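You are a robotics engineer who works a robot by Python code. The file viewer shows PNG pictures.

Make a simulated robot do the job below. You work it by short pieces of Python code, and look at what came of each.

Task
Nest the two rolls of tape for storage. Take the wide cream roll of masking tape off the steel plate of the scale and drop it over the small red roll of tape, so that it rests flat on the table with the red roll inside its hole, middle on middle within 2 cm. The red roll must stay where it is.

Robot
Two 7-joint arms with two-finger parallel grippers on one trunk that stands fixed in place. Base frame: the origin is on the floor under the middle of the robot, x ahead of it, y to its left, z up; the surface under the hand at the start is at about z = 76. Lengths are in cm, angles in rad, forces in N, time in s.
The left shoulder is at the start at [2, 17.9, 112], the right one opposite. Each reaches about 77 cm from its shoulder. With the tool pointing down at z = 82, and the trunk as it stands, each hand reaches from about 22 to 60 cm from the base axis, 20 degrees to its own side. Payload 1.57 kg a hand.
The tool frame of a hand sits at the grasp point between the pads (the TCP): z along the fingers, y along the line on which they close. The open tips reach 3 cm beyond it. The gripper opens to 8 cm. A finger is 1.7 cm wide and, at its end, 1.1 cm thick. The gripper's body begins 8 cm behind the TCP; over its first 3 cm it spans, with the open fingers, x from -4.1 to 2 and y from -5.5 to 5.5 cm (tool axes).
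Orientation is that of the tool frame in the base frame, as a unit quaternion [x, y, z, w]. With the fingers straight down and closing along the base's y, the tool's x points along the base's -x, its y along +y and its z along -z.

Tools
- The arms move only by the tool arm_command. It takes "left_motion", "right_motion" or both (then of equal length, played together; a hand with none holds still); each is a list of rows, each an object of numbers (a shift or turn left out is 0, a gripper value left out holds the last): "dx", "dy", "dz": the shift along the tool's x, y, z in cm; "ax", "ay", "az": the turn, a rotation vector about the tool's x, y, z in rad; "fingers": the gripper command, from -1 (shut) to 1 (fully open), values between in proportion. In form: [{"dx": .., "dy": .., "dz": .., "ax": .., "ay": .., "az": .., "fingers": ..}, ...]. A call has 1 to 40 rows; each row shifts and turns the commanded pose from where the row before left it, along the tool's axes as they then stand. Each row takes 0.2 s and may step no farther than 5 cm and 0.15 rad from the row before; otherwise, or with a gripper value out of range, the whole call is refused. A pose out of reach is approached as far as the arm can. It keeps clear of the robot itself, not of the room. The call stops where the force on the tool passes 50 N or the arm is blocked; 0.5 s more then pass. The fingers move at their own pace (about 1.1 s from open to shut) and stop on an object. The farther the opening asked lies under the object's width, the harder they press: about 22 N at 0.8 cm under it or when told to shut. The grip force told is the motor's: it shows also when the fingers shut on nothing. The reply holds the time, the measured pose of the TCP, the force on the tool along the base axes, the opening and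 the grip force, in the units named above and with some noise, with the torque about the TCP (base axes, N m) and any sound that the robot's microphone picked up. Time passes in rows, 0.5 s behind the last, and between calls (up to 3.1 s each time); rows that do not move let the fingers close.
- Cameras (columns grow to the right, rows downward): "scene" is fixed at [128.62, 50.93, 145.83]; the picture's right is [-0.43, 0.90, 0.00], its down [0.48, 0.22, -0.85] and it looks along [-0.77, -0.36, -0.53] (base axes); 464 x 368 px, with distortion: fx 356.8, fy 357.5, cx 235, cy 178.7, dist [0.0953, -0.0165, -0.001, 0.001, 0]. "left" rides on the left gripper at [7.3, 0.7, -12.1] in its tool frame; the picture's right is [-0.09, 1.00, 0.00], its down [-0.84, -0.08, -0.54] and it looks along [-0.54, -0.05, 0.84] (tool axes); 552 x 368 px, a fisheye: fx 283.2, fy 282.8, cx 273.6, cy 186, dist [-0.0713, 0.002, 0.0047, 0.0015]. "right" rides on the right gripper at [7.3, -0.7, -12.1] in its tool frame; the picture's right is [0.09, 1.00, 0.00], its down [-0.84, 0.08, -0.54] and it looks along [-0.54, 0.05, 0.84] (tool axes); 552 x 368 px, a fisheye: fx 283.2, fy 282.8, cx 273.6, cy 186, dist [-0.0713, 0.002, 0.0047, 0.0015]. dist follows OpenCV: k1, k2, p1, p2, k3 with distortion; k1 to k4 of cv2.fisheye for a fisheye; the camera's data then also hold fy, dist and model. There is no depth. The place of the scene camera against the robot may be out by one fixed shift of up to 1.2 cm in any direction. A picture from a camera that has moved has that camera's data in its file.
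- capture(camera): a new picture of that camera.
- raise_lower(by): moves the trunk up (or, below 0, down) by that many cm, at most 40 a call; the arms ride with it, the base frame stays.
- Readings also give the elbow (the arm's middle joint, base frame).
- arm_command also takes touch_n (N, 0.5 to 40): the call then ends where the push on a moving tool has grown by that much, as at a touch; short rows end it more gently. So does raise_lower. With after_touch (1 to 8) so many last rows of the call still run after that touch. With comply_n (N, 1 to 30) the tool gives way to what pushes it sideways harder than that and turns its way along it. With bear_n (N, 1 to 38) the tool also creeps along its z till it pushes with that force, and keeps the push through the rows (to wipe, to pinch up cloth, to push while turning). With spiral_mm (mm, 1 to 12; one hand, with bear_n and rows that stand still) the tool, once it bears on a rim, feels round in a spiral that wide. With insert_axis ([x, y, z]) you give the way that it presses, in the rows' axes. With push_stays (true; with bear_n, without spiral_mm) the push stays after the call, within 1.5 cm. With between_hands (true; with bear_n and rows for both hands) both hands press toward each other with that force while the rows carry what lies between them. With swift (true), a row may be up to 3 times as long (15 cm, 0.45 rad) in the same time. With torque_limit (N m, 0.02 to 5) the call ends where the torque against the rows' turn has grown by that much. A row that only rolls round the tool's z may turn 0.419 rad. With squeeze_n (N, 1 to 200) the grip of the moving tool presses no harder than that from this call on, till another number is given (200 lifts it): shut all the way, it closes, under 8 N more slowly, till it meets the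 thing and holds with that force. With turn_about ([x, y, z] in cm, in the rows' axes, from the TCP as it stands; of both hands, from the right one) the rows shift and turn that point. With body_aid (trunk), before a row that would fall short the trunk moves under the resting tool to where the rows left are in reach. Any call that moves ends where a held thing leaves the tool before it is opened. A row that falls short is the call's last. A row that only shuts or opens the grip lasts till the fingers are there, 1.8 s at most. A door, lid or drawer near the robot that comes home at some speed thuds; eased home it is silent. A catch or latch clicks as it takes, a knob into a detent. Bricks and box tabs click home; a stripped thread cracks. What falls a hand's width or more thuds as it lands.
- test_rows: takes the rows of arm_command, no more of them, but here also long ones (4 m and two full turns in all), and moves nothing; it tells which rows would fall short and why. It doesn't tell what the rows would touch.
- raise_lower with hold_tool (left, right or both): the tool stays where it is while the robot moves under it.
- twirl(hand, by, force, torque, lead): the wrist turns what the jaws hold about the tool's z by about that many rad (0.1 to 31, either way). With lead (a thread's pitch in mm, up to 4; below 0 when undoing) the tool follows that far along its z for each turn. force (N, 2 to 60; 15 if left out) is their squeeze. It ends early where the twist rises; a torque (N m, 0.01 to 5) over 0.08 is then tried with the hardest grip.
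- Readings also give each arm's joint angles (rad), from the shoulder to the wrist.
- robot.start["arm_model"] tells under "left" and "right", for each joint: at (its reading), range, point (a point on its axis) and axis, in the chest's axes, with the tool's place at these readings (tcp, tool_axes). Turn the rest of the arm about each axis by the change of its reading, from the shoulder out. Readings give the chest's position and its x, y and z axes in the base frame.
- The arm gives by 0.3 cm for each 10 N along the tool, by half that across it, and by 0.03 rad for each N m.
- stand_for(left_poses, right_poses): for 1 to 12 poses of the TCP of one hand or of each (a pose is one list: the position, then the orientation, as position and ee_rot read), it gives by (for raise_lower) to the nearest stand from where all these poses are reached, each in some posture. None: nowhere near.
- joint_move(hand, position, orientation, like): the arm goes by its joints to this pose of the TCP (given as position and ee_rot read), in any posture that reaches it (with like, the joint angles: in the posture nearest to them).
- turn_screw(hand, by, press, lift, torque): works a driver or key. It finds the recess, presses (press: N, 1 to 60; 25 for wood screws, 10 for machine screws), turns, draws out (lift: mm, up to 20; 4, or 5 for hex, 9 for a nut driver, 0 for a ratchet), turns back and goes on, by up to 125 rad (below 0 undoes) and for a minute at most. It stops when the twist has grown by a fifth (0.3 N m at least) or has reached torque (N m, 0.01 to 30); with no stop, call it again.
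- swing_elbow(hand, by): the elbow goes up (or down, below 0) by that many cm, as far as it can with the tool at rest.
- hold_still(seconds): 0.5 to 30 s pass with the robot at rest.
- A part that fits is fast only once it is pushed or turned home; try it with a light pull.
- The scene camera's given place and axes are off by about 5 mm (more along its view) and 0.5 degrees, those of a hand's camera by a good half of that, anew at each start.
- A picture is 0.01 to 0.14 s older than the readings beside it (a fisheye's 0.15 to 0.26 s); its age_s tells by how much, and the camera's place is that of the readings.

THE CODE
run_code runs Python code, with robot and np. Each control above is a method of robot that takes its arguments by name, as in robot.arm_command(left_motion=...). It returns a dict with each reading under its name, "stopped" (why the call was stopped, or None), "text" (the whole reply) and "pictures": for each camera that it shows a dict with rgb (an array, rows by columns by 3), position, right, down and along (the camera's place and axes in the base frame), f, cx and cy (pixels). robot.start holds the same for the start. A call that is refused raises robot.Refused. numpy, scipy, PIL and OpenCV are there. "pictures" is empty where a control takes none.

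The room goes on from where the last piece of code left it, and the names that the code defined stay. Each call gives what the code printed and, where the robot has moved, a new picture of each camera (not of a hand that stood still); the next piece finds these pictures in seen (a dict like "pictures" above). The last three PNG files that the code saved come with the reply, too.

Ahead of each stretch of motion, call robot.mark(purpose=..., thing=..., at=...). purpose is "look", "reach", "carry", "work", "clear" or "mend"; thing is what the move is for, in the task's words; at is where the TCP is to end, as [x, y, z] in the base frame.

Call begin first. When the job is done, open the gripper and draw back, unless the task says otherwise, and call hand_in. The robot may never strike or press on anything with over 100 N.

Request:
begin()

```text
The code runs in /workdir/runs/start0.
t: 0.0
left_position: [39.62, 39.62, 106.57]
left_ee_rot: [0.0, 1.0, 0.001, 0.0]
left_wrist_force: [-0.3, 0.6, 0.0]
left_torque: [0.01, 0.0, -0.02]
left_grip_width: 8.0
left_grasp_force: 0.1
left_joint angles: [1.817, 1.166, -1.367, 1.424, 1.609, -2.011, 0.278]
left_elbow: [15.48, 43.73, 115.99]
right_position: [40.04, -0.21, 106.79]
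right_ee_rot: [0.0, 1.0, 0.0, 0.0]
right_wrist_force: [0.2, -0.8, 0.7]
right_torque: [0.03, 0.02, 0.0]
right_grip_width: 7.99
right_grasp_force: 0.0
right_joint angles: [1.698, 0.262, -1.196, 1.499, -1.466, 1.984, -1.859]
right_elbow: [30.65, -22.93, 117.0]
trunk travel left (down, up): [-17.3, 39.7]
chest position: [0.03, -0.01, 111.99]
chest axes: [[1.0, 0.0, 0.0], [0.0, 1.0, 0.0], [0.0, 0.0, 1.0]]
at 0 s; pictures: scene, right, left
```

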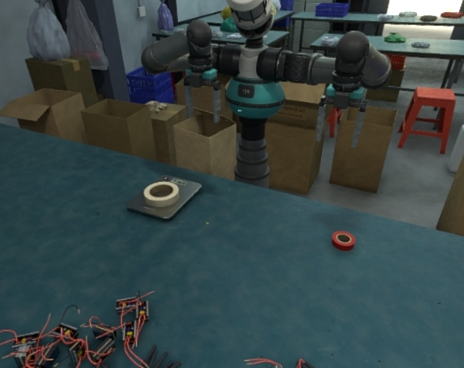

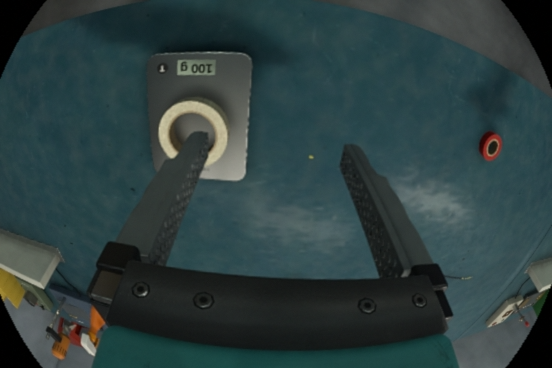

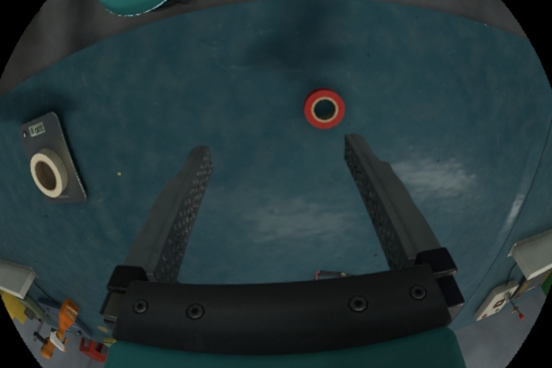

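```python
import cv2
from PIL import Image
P=robot.start["pictures"]
for k,p in P.items():
    print(k,{a:(b if a!='rgb' else b.shape) for a,b in p.items()})
def crop(p,box,s,name):
    im=Image.fromarray(np.asarray(p['rgb']).astype(np.uint8)).crop(box)
    im=im.resize((im.width*s,im.height*s),Image.BICUBIC); im.save(name)
crop(P['scene'],(115,165,215,230),10,'a.png')
crop(P['right'],(135,40,265,190),7,'b.png')
crop(P['left'],(290,75,360,145),12,'c.png')
print(robot.start.keys())
print(robot.start['arm_model'])
```

```text
scene {'position': array([128.62,  50.93, 145.83]), 'right': array([-0.4261,  0.9047,  0.    ]), 'down': array([ 0.4753,  0.2239, -0.8509]), 'along': array([-0.7698, -0.3626, -0.5254]), 'f': 356.8, 'cx': 235.0, 'cy': 178.7, 'fy': 357.5, 'dist': array([ 0.0953, -0.0165, -0.001 ,  0.001 ,  0.    ]), 'model': 'radial', 'age_s': 0.108, 'rgb': (368, 464, 3)}
right {'position': array([ 32.78,  -0.8 , 118.84]), 'right': array([-9.130e-02,  9.958e-01,  6.000e-04]), 'down': array([0.8366, 0.0764, 0.5424]), 'along': array([ 0.5401,  0.0501, -0.8401]), 'f': 283.2, 'cx': 273.6, 'cy': 186.0, 'fy': 282.8, 'dist': array([-0.0713,  0.002 ,  0.0047,  0.0015]), 'model': 'fisheye', 'age_s': 0.178, 'rgb': (368, 552, 3)}
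left {'position': array([ 32.28,  40.39, 118.6 ]), 'right': array([ 0.0925,  0.9957, -0.0018]), 'down': array([ 0.8375, -0.0768,  0.5408]), 'along': array([ 0.5385, -0.0516, -0.8411]), 'f': 283.2, 'cx': 273.6, 'cy': 186.0, 'fy': 282.8, 'dist': array([-0.0713,  0.002 ,  0.0047,  0.0015]), 'model': 'fisheye', 'age_s': 0.192, 'rgb': (368, 552, 3)}
dict_keys(['stopped', 'text', 't', 'left_position', 'left_ee_rot', 'left_wrist_force', 'left_torque', 'left_grip_width', 'left_grasp_force', 'left_joint angles', 'left_elbow', 'right_position', 'right_ee_rot', 'right_wrist_force', 'right_torque', 'right_grip_width', 'right_grasp_force', 'right_joint angles', 'right_elbow', 'trunk travel left (down, up)', 'chest position', 'chest axes', 'pictures', 'arm_model'])
{'left': {'at': [1.81602, 1.16571, -1.36624, 1.42384, 1.60832, -2.0101, 0.27716], 'range': [[-1.15192, 2.96706], [-0.40143, 2.56563], [-2.56563, 2.56563], [0.03491, 2.51327], [-2.86234, 2.86234], [-2.00713, 2.00713], [-3.00197, 3.00197]], 'point': [[2.0, 11.32, 0.0], [2.0, 17.92, 0.0], [5.34, 25.95, 0.84], [15.46, 43.59, 3.96], [23.68, 44.2, 7.72], [39.6, 39.68, 15.49], [39.6, 39.68, 9.99]], 'axis': [[0.0, -1.0, 0.0], [-0.2428, 0.0, 0.9701], [-0.3823, -0.9191, -0.0957], [0.4189, -0.0801, -0.9045], [-0.8707, 0.2472, -0.4251], [-0.2732, -0.962, 0.0002], [0.0002, 0.0002, 1.0]], 'slides': [False, False, False, False, False, False, False], 'tcp': [39.59, 39.68, -5.51], 'tool_axes': [[-1.0, -0.0005, 0.0002], [-0.0005, 1.0, -0.0002], [-0.0002, -0.0002, -1.0]]}, 'right': {'at': [1.6989, 0.26215, -1.19573, 1.49994, -1.46677, 1.98426, -1.8586], 'range': [[-1.15192, 2.96706], [-0.40143, 2.56563], [-2.56563, 2.56563], [0.03491, 2.51327], [-2.86234, 2.86234], [-2.00713, 2.00713], [-3.00197, 3.00197]], 'point': [[2.0, -11.32, 0.0], [2.0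, -17.92, 0.0], [10.37, -20.19, 1.08], [30.44, -22.93, 4.71], [35.34, -16.28, 8.43], [40.09, -0.23, 15.78], [40.09, -0.23, 10.28]], 'axis': [[0.0, -1.0, 0.0], [0.1277, 0.0, -0.9918], [0.9579, -0.2592, 0.1233], [-0.213, -0.3538, 0.9108], [0.2598, 0.8781, 0.4018], [-0.9589, 0.2837, 0.0], [0.0, 0.0, -1.0]], 'slides': [False, False, False, False, False, False, False], 'tcp': [40.09, -0.23, -5.22], 'tool_axes': [[-1.0, -0.0001, 0.0], [-0.0001, 1.0, 0.0], [0.0, 0.0, -1.0]]}}
at 0 s; pictures: a.png, b.png, c.png
```

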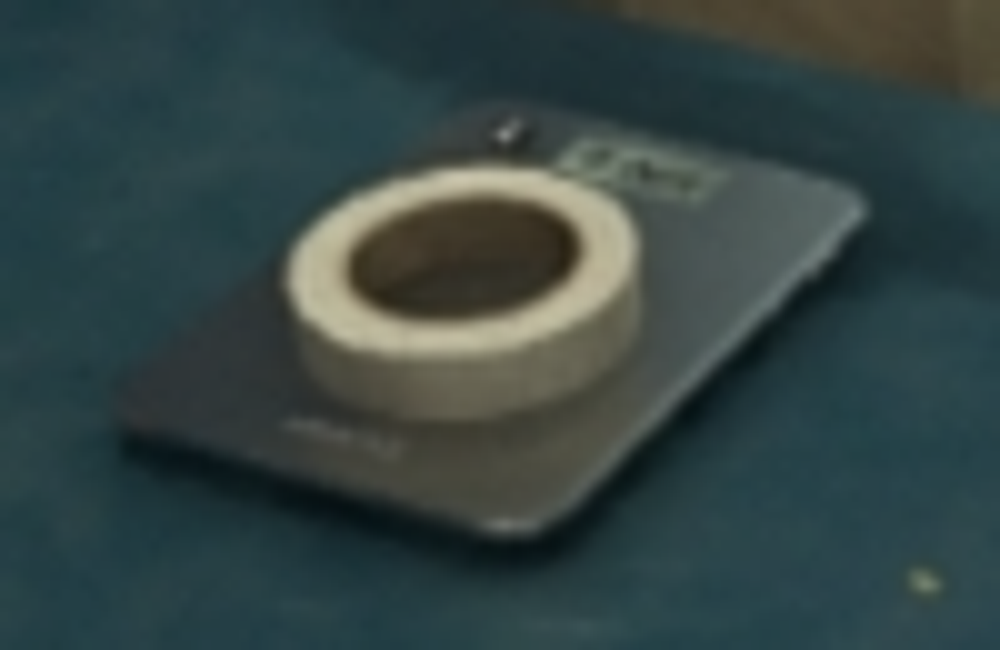

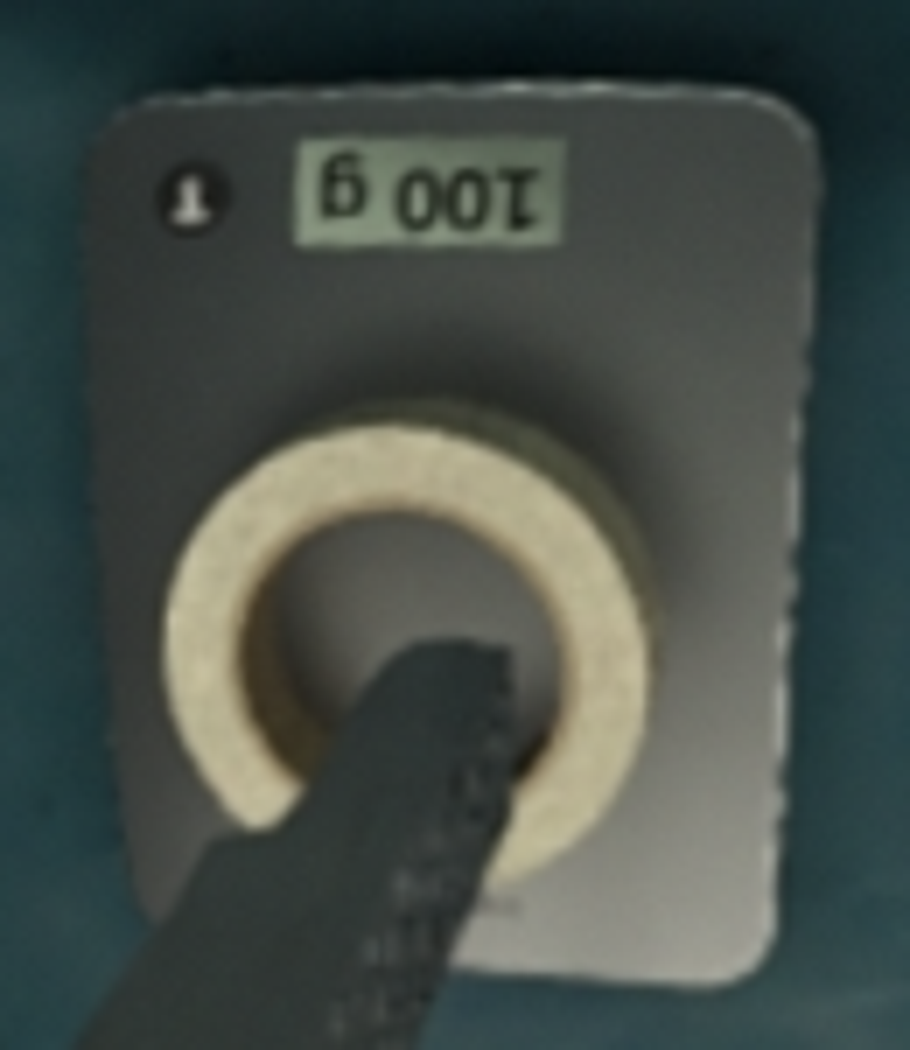

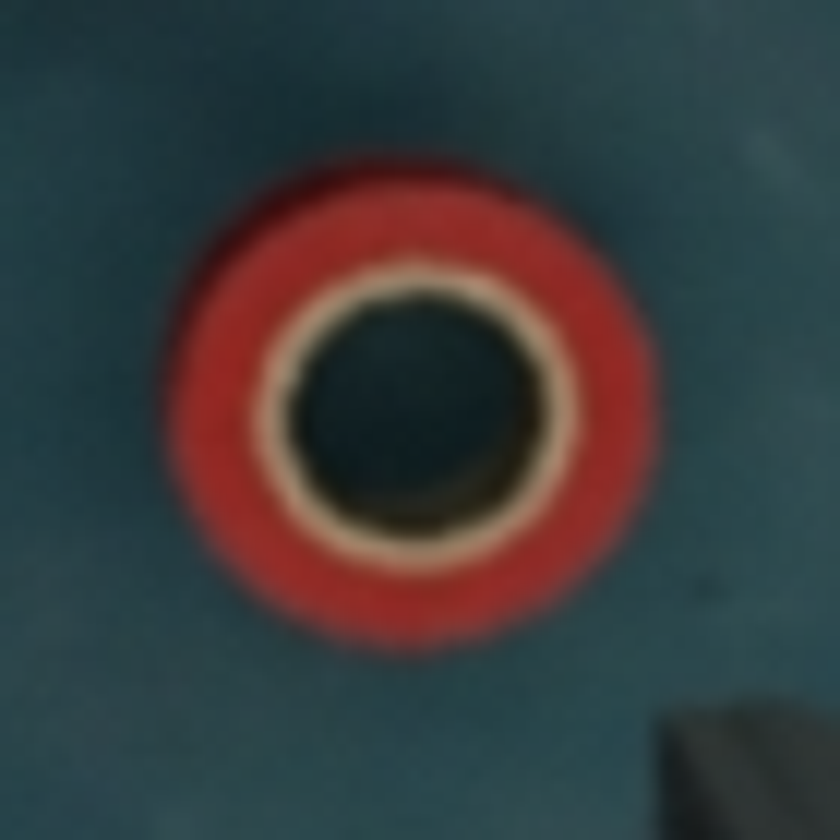

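```python
def K(p): return np.array([[p['f'],0,p['cx']],[0,p['fy'],p['cy']],[0,0,1.]])
def Rm(p): return np.stack([p['right'],p['down'],p['along']],1)
def ray(p,uv):
    uv=np.array(uv,float).reshape(-1,1,2)
    if p['model']=='fisheye': n=cv2.fisheye.undistortPoints(uv,K(p),np.array(p['dist'],float))
    else: n=cv2.undistortPoints(uv,K(p),np.array(p['dist'],float))
    n=n.reshape(-1,2); d=np.c_[n,np.ones(len(n))]@Rm(p).T
    return d/np.linalg.norm(d,axis=1,keepdims=True)
def proj(p,X):
    X=(np.array(X,float).reshape(-1,3)-p['position'])@Rm(p)
    if p['model']=='fisheye': u,_=cv2.fisheye.projectPoints(X.reshape(-1,1,3),np.zeros(3),np.zeros(3),K(p),np.array(p['dist'],float))
    else: u,_=cv2.projectPoints(X.reshape(-1,1,3),np.zeros(3),np.zeros(3),K(p),np.array(p['dist'],float))
    return u.reshape(-1,2)
def onz(p,uv,z):
    d=ray(p,uv); t=(z-p['position'][2])/d[:,2]
    return p['position']+d*t[:,None]
def tri(obs):
    A=np.zeros((3,3));b=np.zeros(3)
    for p,uv in obs:
        d=ray(p,uv)[0];M=np.eye(3)-np.outer(d,d);A+=M;b+=M@p['position']
    X=np.linalg.solve(A,b)
    return X,[np.round(proj(p,X)[0]-uv,1) for p,uv in obs]
crop(P['scene'],(320,220,370,260),16,'a.png')
crop(P['right'],(465,120,520,175),14,'b.png')
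crop(P['left'],(10,100,130,215),8,'c.png')
```

```text
at 0 s; pictures: a.png, b.png, c.png
```

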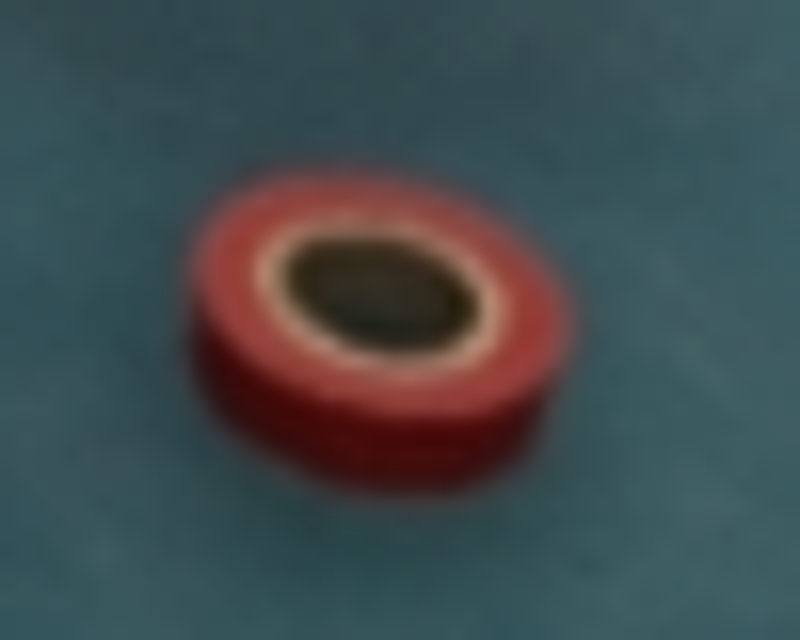

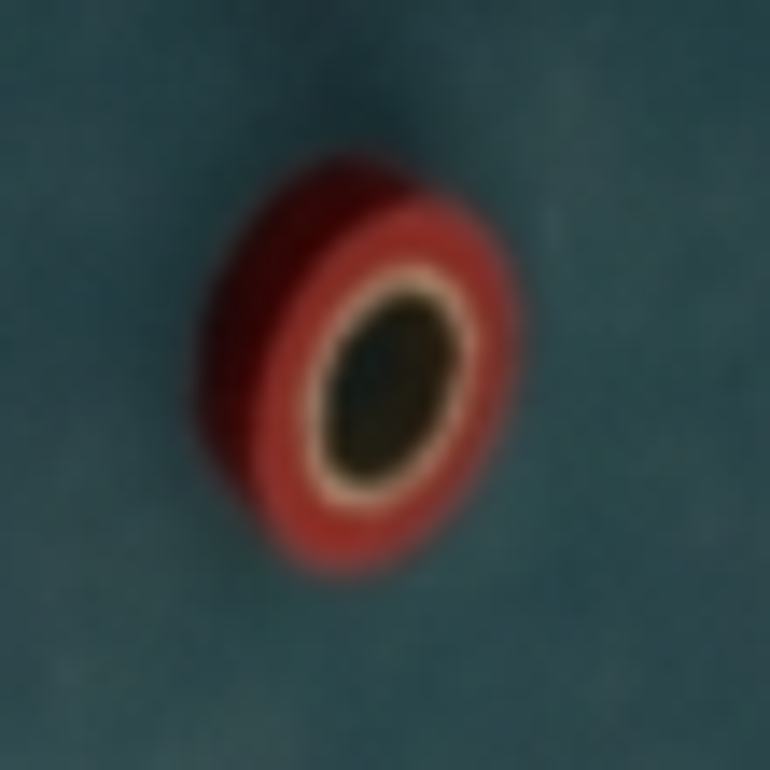

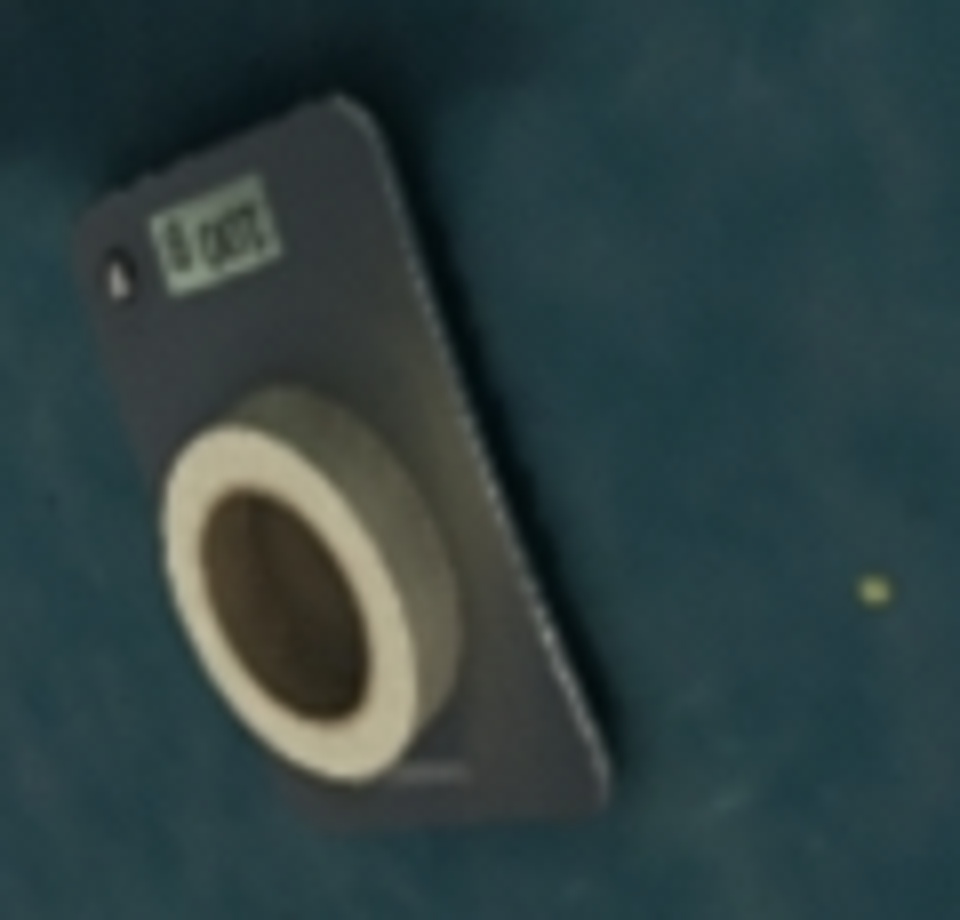

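```python
def px(box0,s,xy): return (np.array(xy,float))/s+np.array(box0)-0.5
S,Rr,L=P['scene'],P['right'],P['left']
red=[(S,px((320,220),16,(381,295))),(Rr,px((465,120),14,(390,387))),(L,px((290,75),12,(416,416)))]
print('red',tri(red), tri(red[1:]))
cr=[(S,px((115,165),10,(464,258))),(Rr,px((135,40),7,(406,663))),(L,px((10,100),8,(286,604)))]
print('cream',tri(cr),tri(cr[1:]))
sp=[(S,px((115,165),10,(924,581))),(Rr,np.array([310.7,156.8])),(L,px((10,100),8,(874,590)))]
print('speck',tri(sp),tri(sp[1:]))
bt=[(S,px((115,165),10,(508,133))),(Rr,px((135,40),7,(191,200))),(L,px((10,100),8,(119,277)))]
print('button',tri(bt),tri(bt[1:]))
z=tri(cr[1:])[0][2]
print(onz(Rr,px((135,40),7,[(165,650),(649,670),(400,424),(240,650),(570,670),(400,507)]),z))
z=tri(red[1:])[0][2]
print(onz(L,px((290,75),12,[(168,416),(662,416),(416,178),(416,652)]),z))
```

```text
red (array([45.15611703, 46.06398759, 78.33020895]), [array([2.6, 0.1]), array([-0.3,  0.3]), array([-4.2,  0.3])]) (array([45.28731637, 46.79319262, 77.75805282]), [array([-0. ,  0.2]), array([-0. , -0.2])])
cream (array([ 49.7259407 , -12.33735491,  80.0298816 ]), [array([2.6, 1.5]), array([-4.2,  1.2]), array([-0.9,  1.1])]) (array([ 49.44333124, -11.61085136,  80.15849577]), [array([0., 0.]), array([ 0., -0.])])
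speck (array([53.83653925,  7.03282526, 76.2569151 ]), [array([2.6, 1.1]), array([-2.6,  0.5]), array([-1.9,  1.3])]) (array([53.74743467,  7.49625952, 76.08356373]), [array([ 0. , -0.2]), array([0. , 0.2])])
button (array([ 39.44772783, -18.05906329,  77.66121598]), [array([2.2, 1.4]), array([-3.9,  0.7]), array([-0.7,  1.3])]) (array([ 39.2716494 , -17.29102021,  77.8429947 ]), [array([ 0. , -0.4]), array([0.1, 0.3])])
[[ 49.32482081 -17.41778487  80.15849577]
 [ 49.30075838  -6.19433289  80.15849577]
 [ 43.96547539 -11.65918742  80.15849577]
 [ 49.27317841 -15.54221583  80.15849577]
 [ 49.40822471  -7.91950479  80.15849577]
 [ 45.82303539 -11.67215339  80.15849577]]
[[45.14206048 43.63467445 77.75805282]
 [45.46544999 50.02643631 77.75805282]
 [42.15604727 46.91070454 77.75805282]
 [48.59105513 46.7097207  77.75805282]]
at 0 s; pictures: none, as the robot has not moved
```

```python
from scipy.spatial.transform import Rotation as Rot, Slerp
from scipy.optimize import least_squares
from scipy.ndimage import map_coordinates, gaussian_filter1d
from PIL import ImageDraw
def circ(c,r,z,n=120):
    a=np.linspace(0,2*np.pi,n,endpoint=False); return np.c_[c[0]+r*np.cos(a),c[1]+r*np.sin(a),np.full(n,z)]
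def over(p,box,s,curves,name):
    im=Image.fromarray(np.asarray(p['rgb']).astype(np.uint8)).crop(box)
    im=im.resize((im.width*s,im.height*s),Image.BICUBIC); d=ImageDraw.Draw(im)
    for X,col in curves:
        for u in (proj(p,X)+0.5-np.array(box[:2]))*s: d.ellipse([u[0]-1,u[1]-1,u[0]+1,u[1]+1],fill=col)
    im.save(name)
C=np.array([49.45,-11.7]);RD=np.array([45.3,46.8])
over(L,(10,100,130,215),8,[(circ(C,5.58,80.16),'red'),(circ(C,3.8,80.16),'red'),(circ(C,5.58,77.8),'cyan')],'a.png')
over(Rr,(465,120,520,175),14,[(circ(RD,3.2,77.76),'yellow'),(circ(RD,3.2,76.0),'cyan')],'b.png')
def Rdown(yaw): return Rot.from_euler('z',yaw,degrees=True)*Rot.from_quat([0,1,0,0])
for yaw in (0,20,30,45,60,90):
    u=Rdown(yaw).apply([0,1,0])[:2]
    g=list(C+4.7*u)+[82.0]; h=list(RD+4.7*u)+[81.1]
    q=list(Rdown(yaw).as_quat())
    print(yaw,np.round(g,1),np.round(h,1),robot.stand_for(left_poses=[g+q,h+q,g[:2]+[90]+q,h[:2]+[88]+q])['text'])
```

```text
0 [49.4 -7.  82. ] [45.3 51.5 81.1] by: None
20 [47.8 -7.3 82. ] [43.7 51.2 81.1] by: None
30 [47.1 -7.6 82. ] [42.9 50.9 81.1] by: None
45 [46.1 -8.4 82. ] [42.  50.1 81.1] by: None
60 [45.4 -9.3 82. ] [41.2 49.2 81.1] by: None
90 [ 44.8 -11.7  82. ] [40.6 46.8 81.1] by: None
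at 0 s; pictures: scene, a.png, b.png
```

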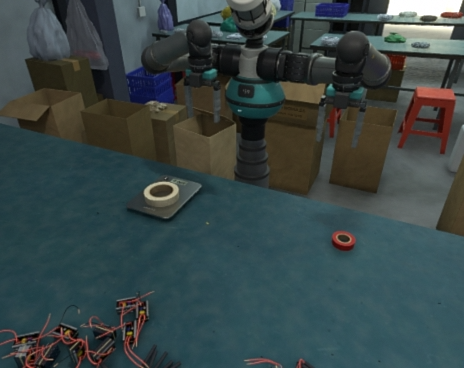

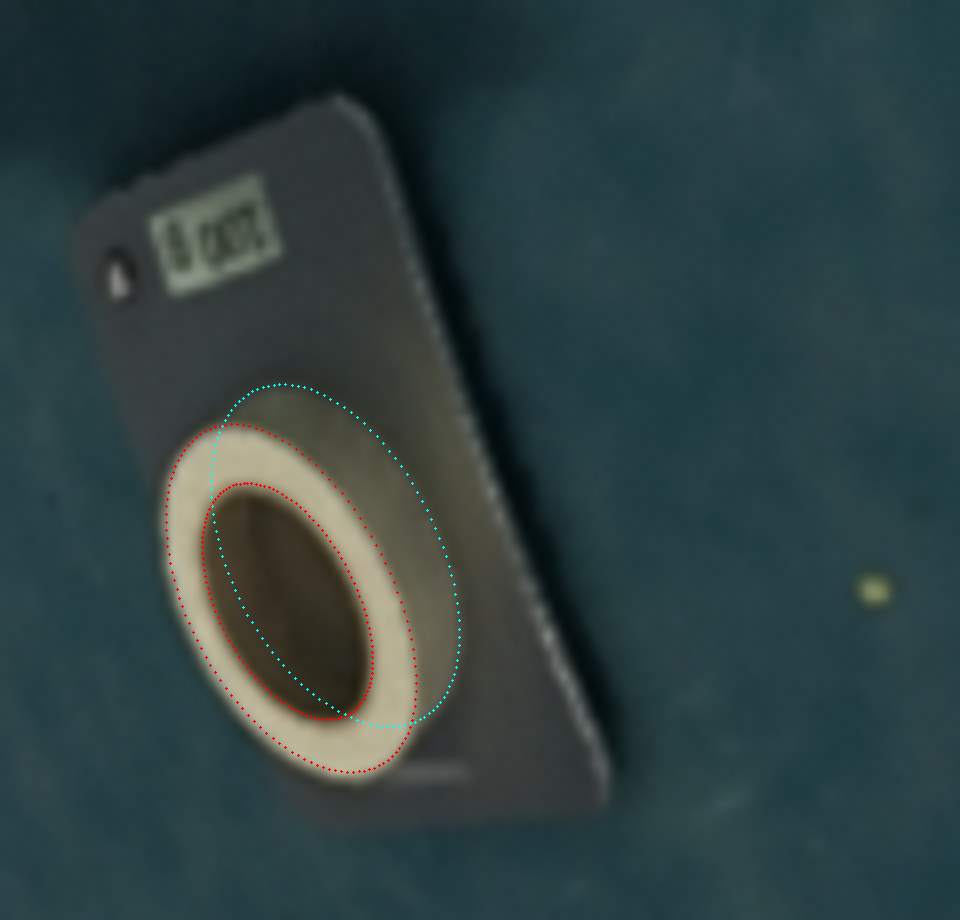

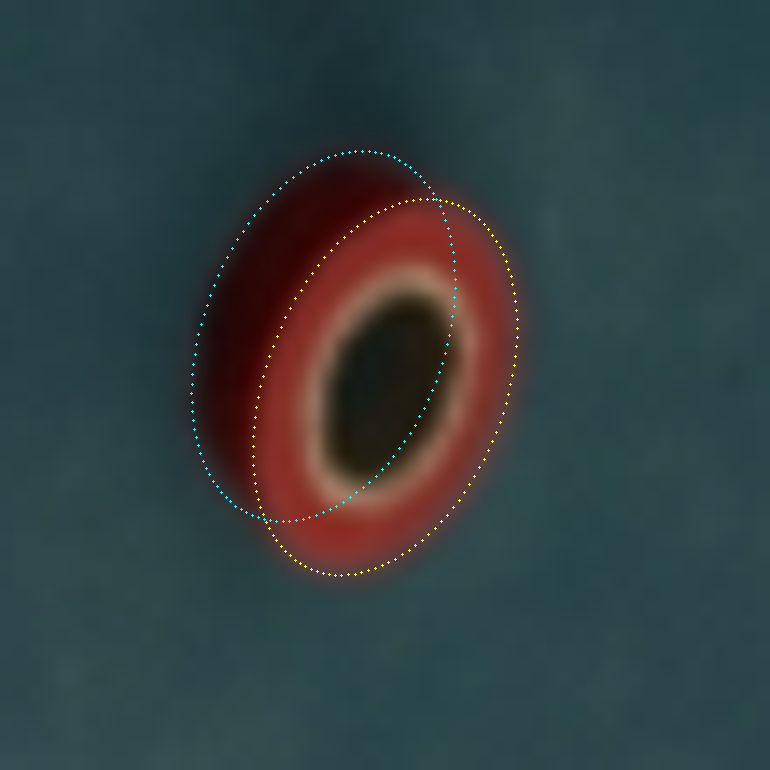

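```python
def rows_from(p0,R0,poses,fingers=None):
    rows=[];p=np.array(p0,float);R=R0
    for i,(q,Rq) in enumerate(poses):
        d=R.inv().apply(np.array(q,float)-p); a=(R.inv()*Rq).as_rotvec()
        r=dict(dx=float(d[0]),dy=float(d[1]),dz=float(d[2]),ax=float(a[0]),ay=float(a[1]),az=float(a[2]))
        if fingers is not None and fingers[i] is not None: r['fingers']=float(fingers[i])
        rows.append(r);p=np.array(q,float);R=Rq
    return rows
st=robot.start
pl,Rl=np.array(st['left_position']),Rot.from_quat(st['left_ee_rot'])
pr,Rr_=np.array(st['right_position']),Rot.from_quat(st['right_ee_rot'])
for yaw in (0,30,60):
    R=Rdown(yaw);u=R.apply([0,1,0])[:2]
    g=list(C+4.7*u); h=list(RD+4.7*u);q=list(R.as_quat())
    print(yaw,'each:',robot.stand_for(left_poses=[g+[82]+q])['text'],robot.stand_for(left_poses=[h+[81]+q])['text'])
    lp=[([42,25,100],Rdown(yaw/2)),(g+[90],R),(g+[82],R),(g+[88],R),(h+[86],R),(h+[81],R)]
    rp=[([34,-32,104],Rr_)]*len(lp)
    t=robot.test_rows(left_motion=rows_from(pl,Rl,lp),right_motion=rows_from(pr,Rr_,rp))
    print(t['text'])
```

```text
0 each: by: None by: None
every row is in reach
30 each: by: None by: -10.0
every row is in reach
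60 each: by: None by: -10.0
every row is in reach
at 0 s; pictures: scene
```

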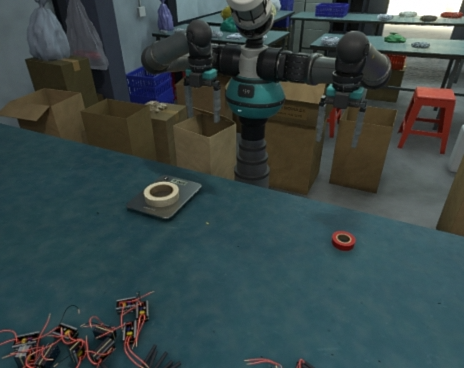

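```python
def ease(n): return (1-np.cos(np.pi*np.arange(1,n+1)/n))/2
def bez(pts,n):
    from scipy.special import comb
    pts=np.array(pts,float);k=len(pts)-1;t=np.linspace(0,1,400)[:,None]
    B=sum(comb(k,i)*t**i*(1-t)**(k-i)*pts[i] for i in range(k+1))
    s=np.r_[0,np.cumsum(np.linalg.norm(np.diff(B,axis=0),axis=1))];s/=max(s[-1],1e-9)
    return np.stack([np.interp(ease(n),s,B[:,j]) for j in range(3)],1)
def path(pts,R0,R1,n):
    sl=Slerp([0,1],Rot.concatenate([R0,R1]))
    return list(zip(bez(pts,n),[sl(min(1,e)) for e in ease(n)]))
RG=Rdown(45);U=RG.apply([0,1,0])[:2]
G=C+4.7*U
pre=np.r_[G,87.0]
n=20
lp=path([pl,[43,10,100],np.r_[G,95],pre],Rl,RG,n)
rp=path([pr,[38,-32,104]],Rr_,Rr_,n)
lrows=rows_from(pl,Rl,lp,[None]*8+[0.15]*(n-8)); rrows=rows_from(pr,Rr_,rp)
t=robot.test_rows(left_motion=lrows,right_motion=rrows);print(t['text'])
print(max(np.linalg.norm([r['dx'],r['dy'],r['dz']]) for r in lrows))
if t['text'].startswith('every row'):
    robot.mark(purpose='reach',thing='cream roll of masking tape',at=[float(v) for v in pre])
    r=robot.arm_command(left_motion=lrows,right_motion=rrows);print(r['text'])
```

```text
every row is in reach
4.2351774876788415
t: 4.5
left_position: [46.19, -8.41, 87.02]
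left_ee_rot: [-0.382, 0.924, -0.002, -0.001]
left_wrist_force: [-0.2, -0.7, -0.2]
left_torque: [0.01, 0.01, 0.0]
left_grip_width: 4.62
left_grasp_force: 0.1
left_joint angles: [1.527, -0.038, -1.66, 1.037, 1.578, -1.468, 1.862]
left_elbow: [31.04, 14.05, 110.5]
right_position: [38.07, -32.07, 104.09]
right_ee_rot: [0.0, 1.0, 0.0, 0.0]
right_wrist_force: [0.2, -0.1, -0.6]
right_torque: [-0.02, -0.03, -0.02]
right_grip_width: 7.99
right_grasp_force: 0.0
right_joint angles: [1.868, 1.173, -1.511, 1.724, -1.4, 1.881, -2.56]
right_elbow: [15.14, -43.78, 116.68]
left joints allow a turn about the tool's z of: [4.712, -1.047]
right joints allow a turn about the tool's z of: [5.585, -0.349]
trunk travel left (down, up): [-17.3, 39.7]
chest position: [0.12, -0.06, 112.14]
chest axes: [[1.0, 0.0, -0.0001], [0.0, 1.0, 0.0001], [0.0001, -0.0001, 1.0]]
at 4 s; pictures: scene, right, left
```

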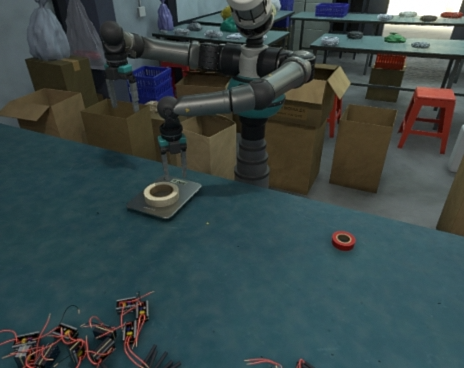

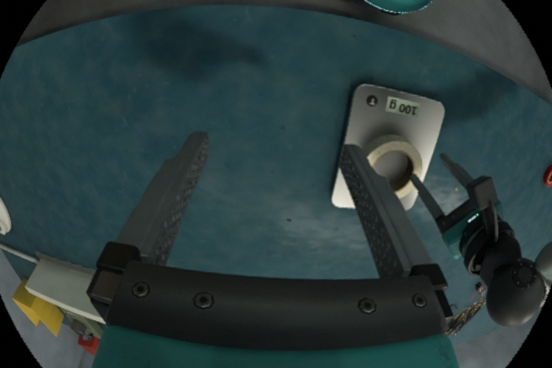

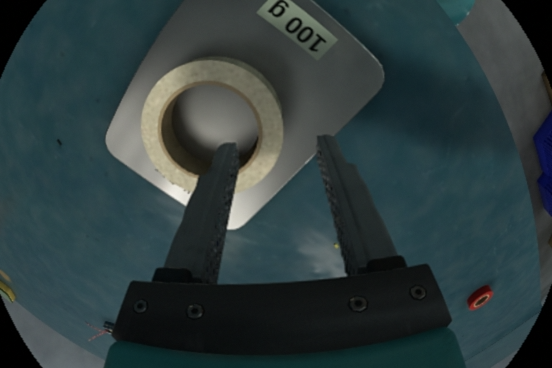

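```python
P1=dict(seen);L1=seen['left'];R1=seen['right'];r1=r
def tips(r,hand='left'):
    p=np.array(r[hand+'_position']);R=Rot.from_quat(r[hand+'_ee_rot']);w=r[hand+'_grip_width']/2
    o=[]
    for s in(-1,1):
        for t in np.linspace(0,1,10):
            o+= [[-.85+1.7*t,s*w,3],[-.85+1.7*t,s*(w+1.1),3],[.85,s*(w+1.1*t),3],[-.85,s*(w+1.1*t),3]]
    return p+R.apply(np.array(o))
over(L1,(130,45,370,210),5,[(circ(C,5.58,80.16),'red'),(circ(C,3.8,80.16),'red'),(circ(C,5.58,77.8),'cyan'),(circ(C,3.8,77.8),'cyan'),(tips(r),'yellow')],'a.png')
over(R1,(350,120,480,220),8,[(circ(C,5.58,80.16),'red'),(circ(C,3.8,80.16),'red'),(circ(C,5.58,77.8),'cyan'),(tips(r),'yellow')],'b.png')
crop(L1,(130,45,370,210),5,'c.png')
```

```text
at 4 s; pictures: a.png, b.png, c.png
```

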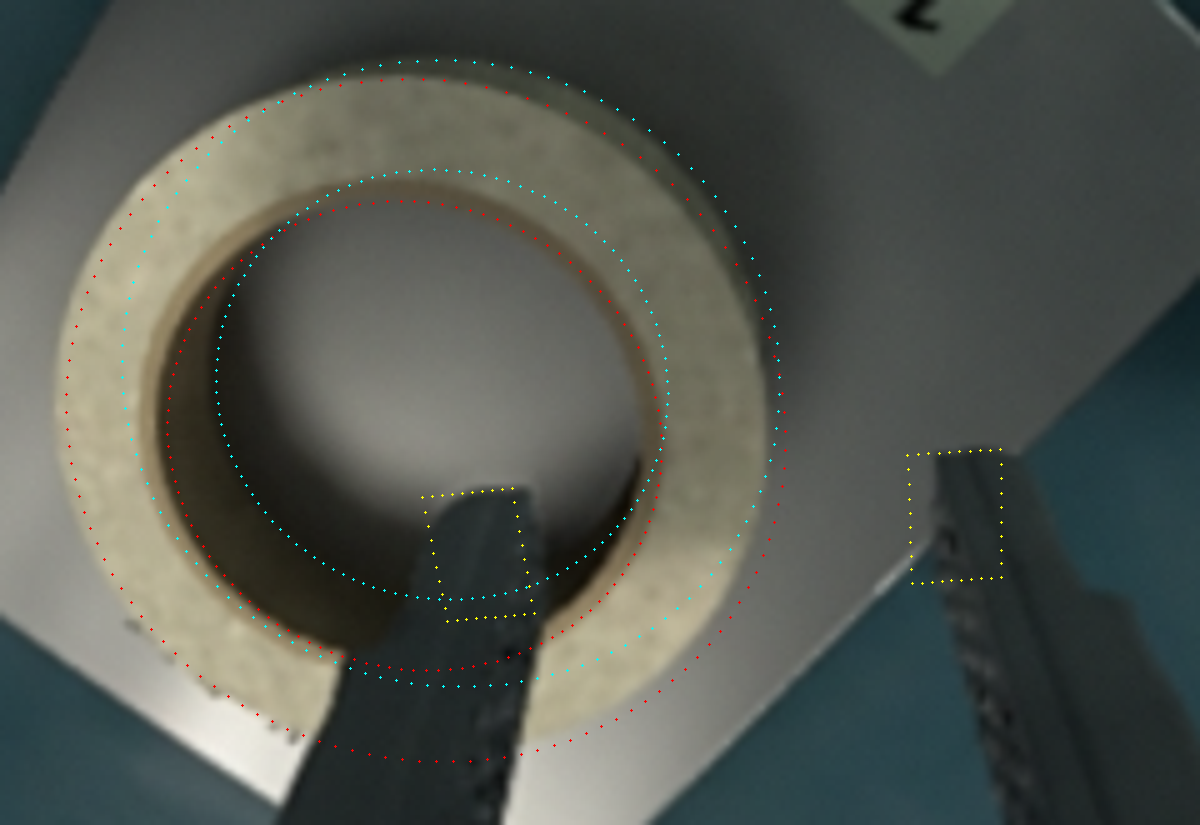

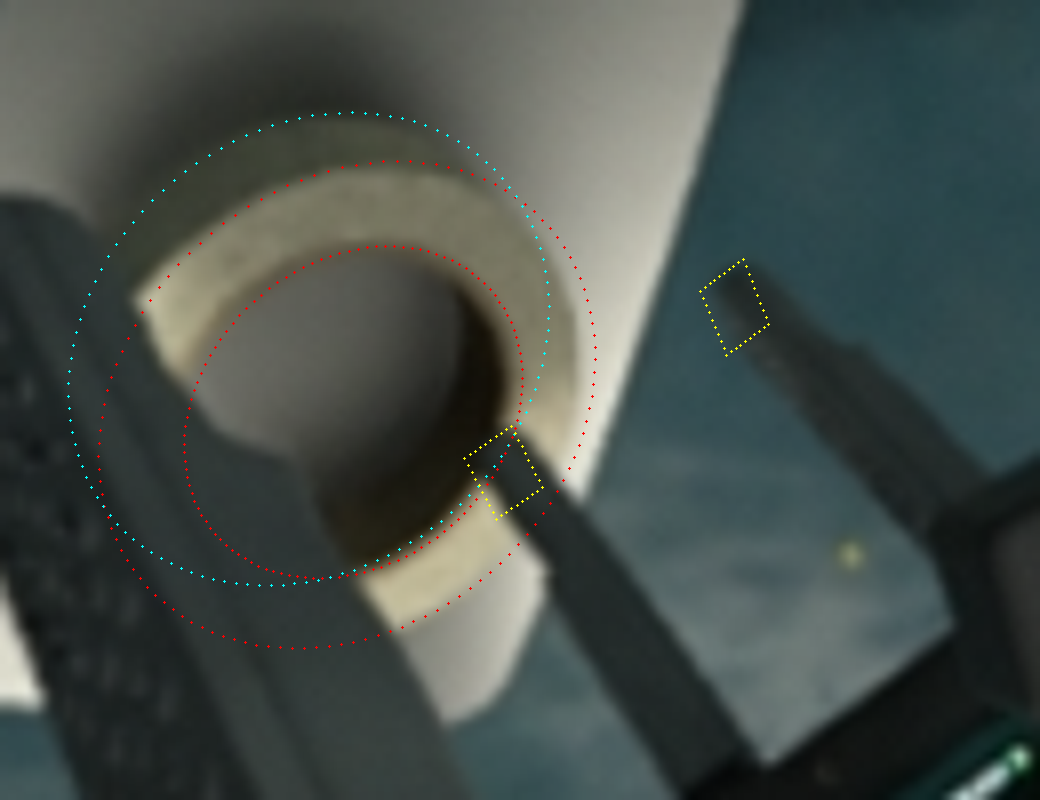

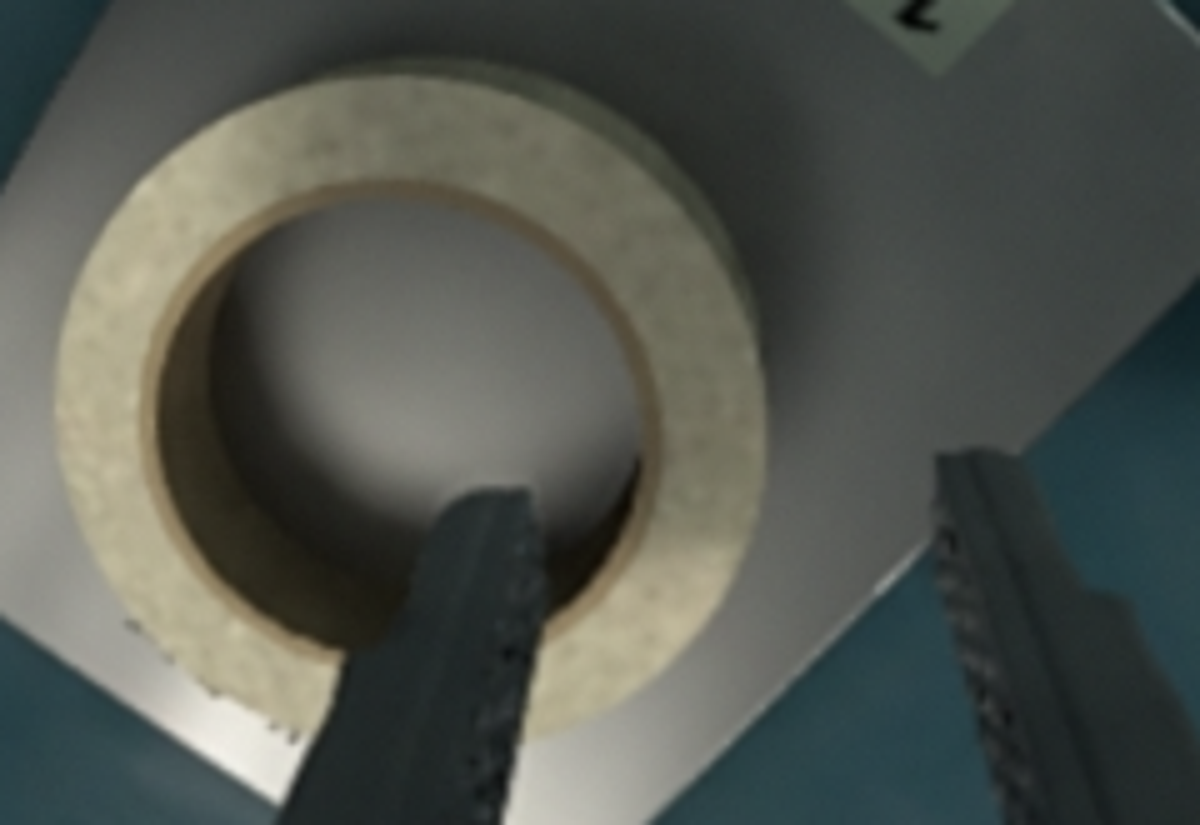

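```python
def tile(items,name,cols=3,sz=480):
    ims=[]
    for p,(x,y),w in items:
        im=Image.fromarray(np.asarray(p['rgb']).astype(np.uint8)).crop((x,y,x+w,y+w)).resize((sz,sz),Image.BICUBIC)
        a=np.asarray(im).astype(float);a=255*(a/255)**0.7
        ims.append(Image.fromarray(a.astype(np.uint8)))
    rows=(len(ims)+cols-1)//cols;o=Image.new('RGB',(cols*sz,rows*sz))
    for i,im in enumerate(ims):o.paste(im,((i%cols)*sz,(i//cols)*sz))
    o.save(name)
tile([(L,(185,130),40),(L,(330,120),40),(Rr,(180,115),40),(Rr,(330,130),40),(L1,(461,278),40),(L1,(317,226),40)],'a.png',3,400)
crop(L1,(245,0,365,80),9,'b.png');crop(R1,(355,80,445,130),12,'c.png')
```

```text
at 4 s; pictures: a.png, b.png, c.png
```

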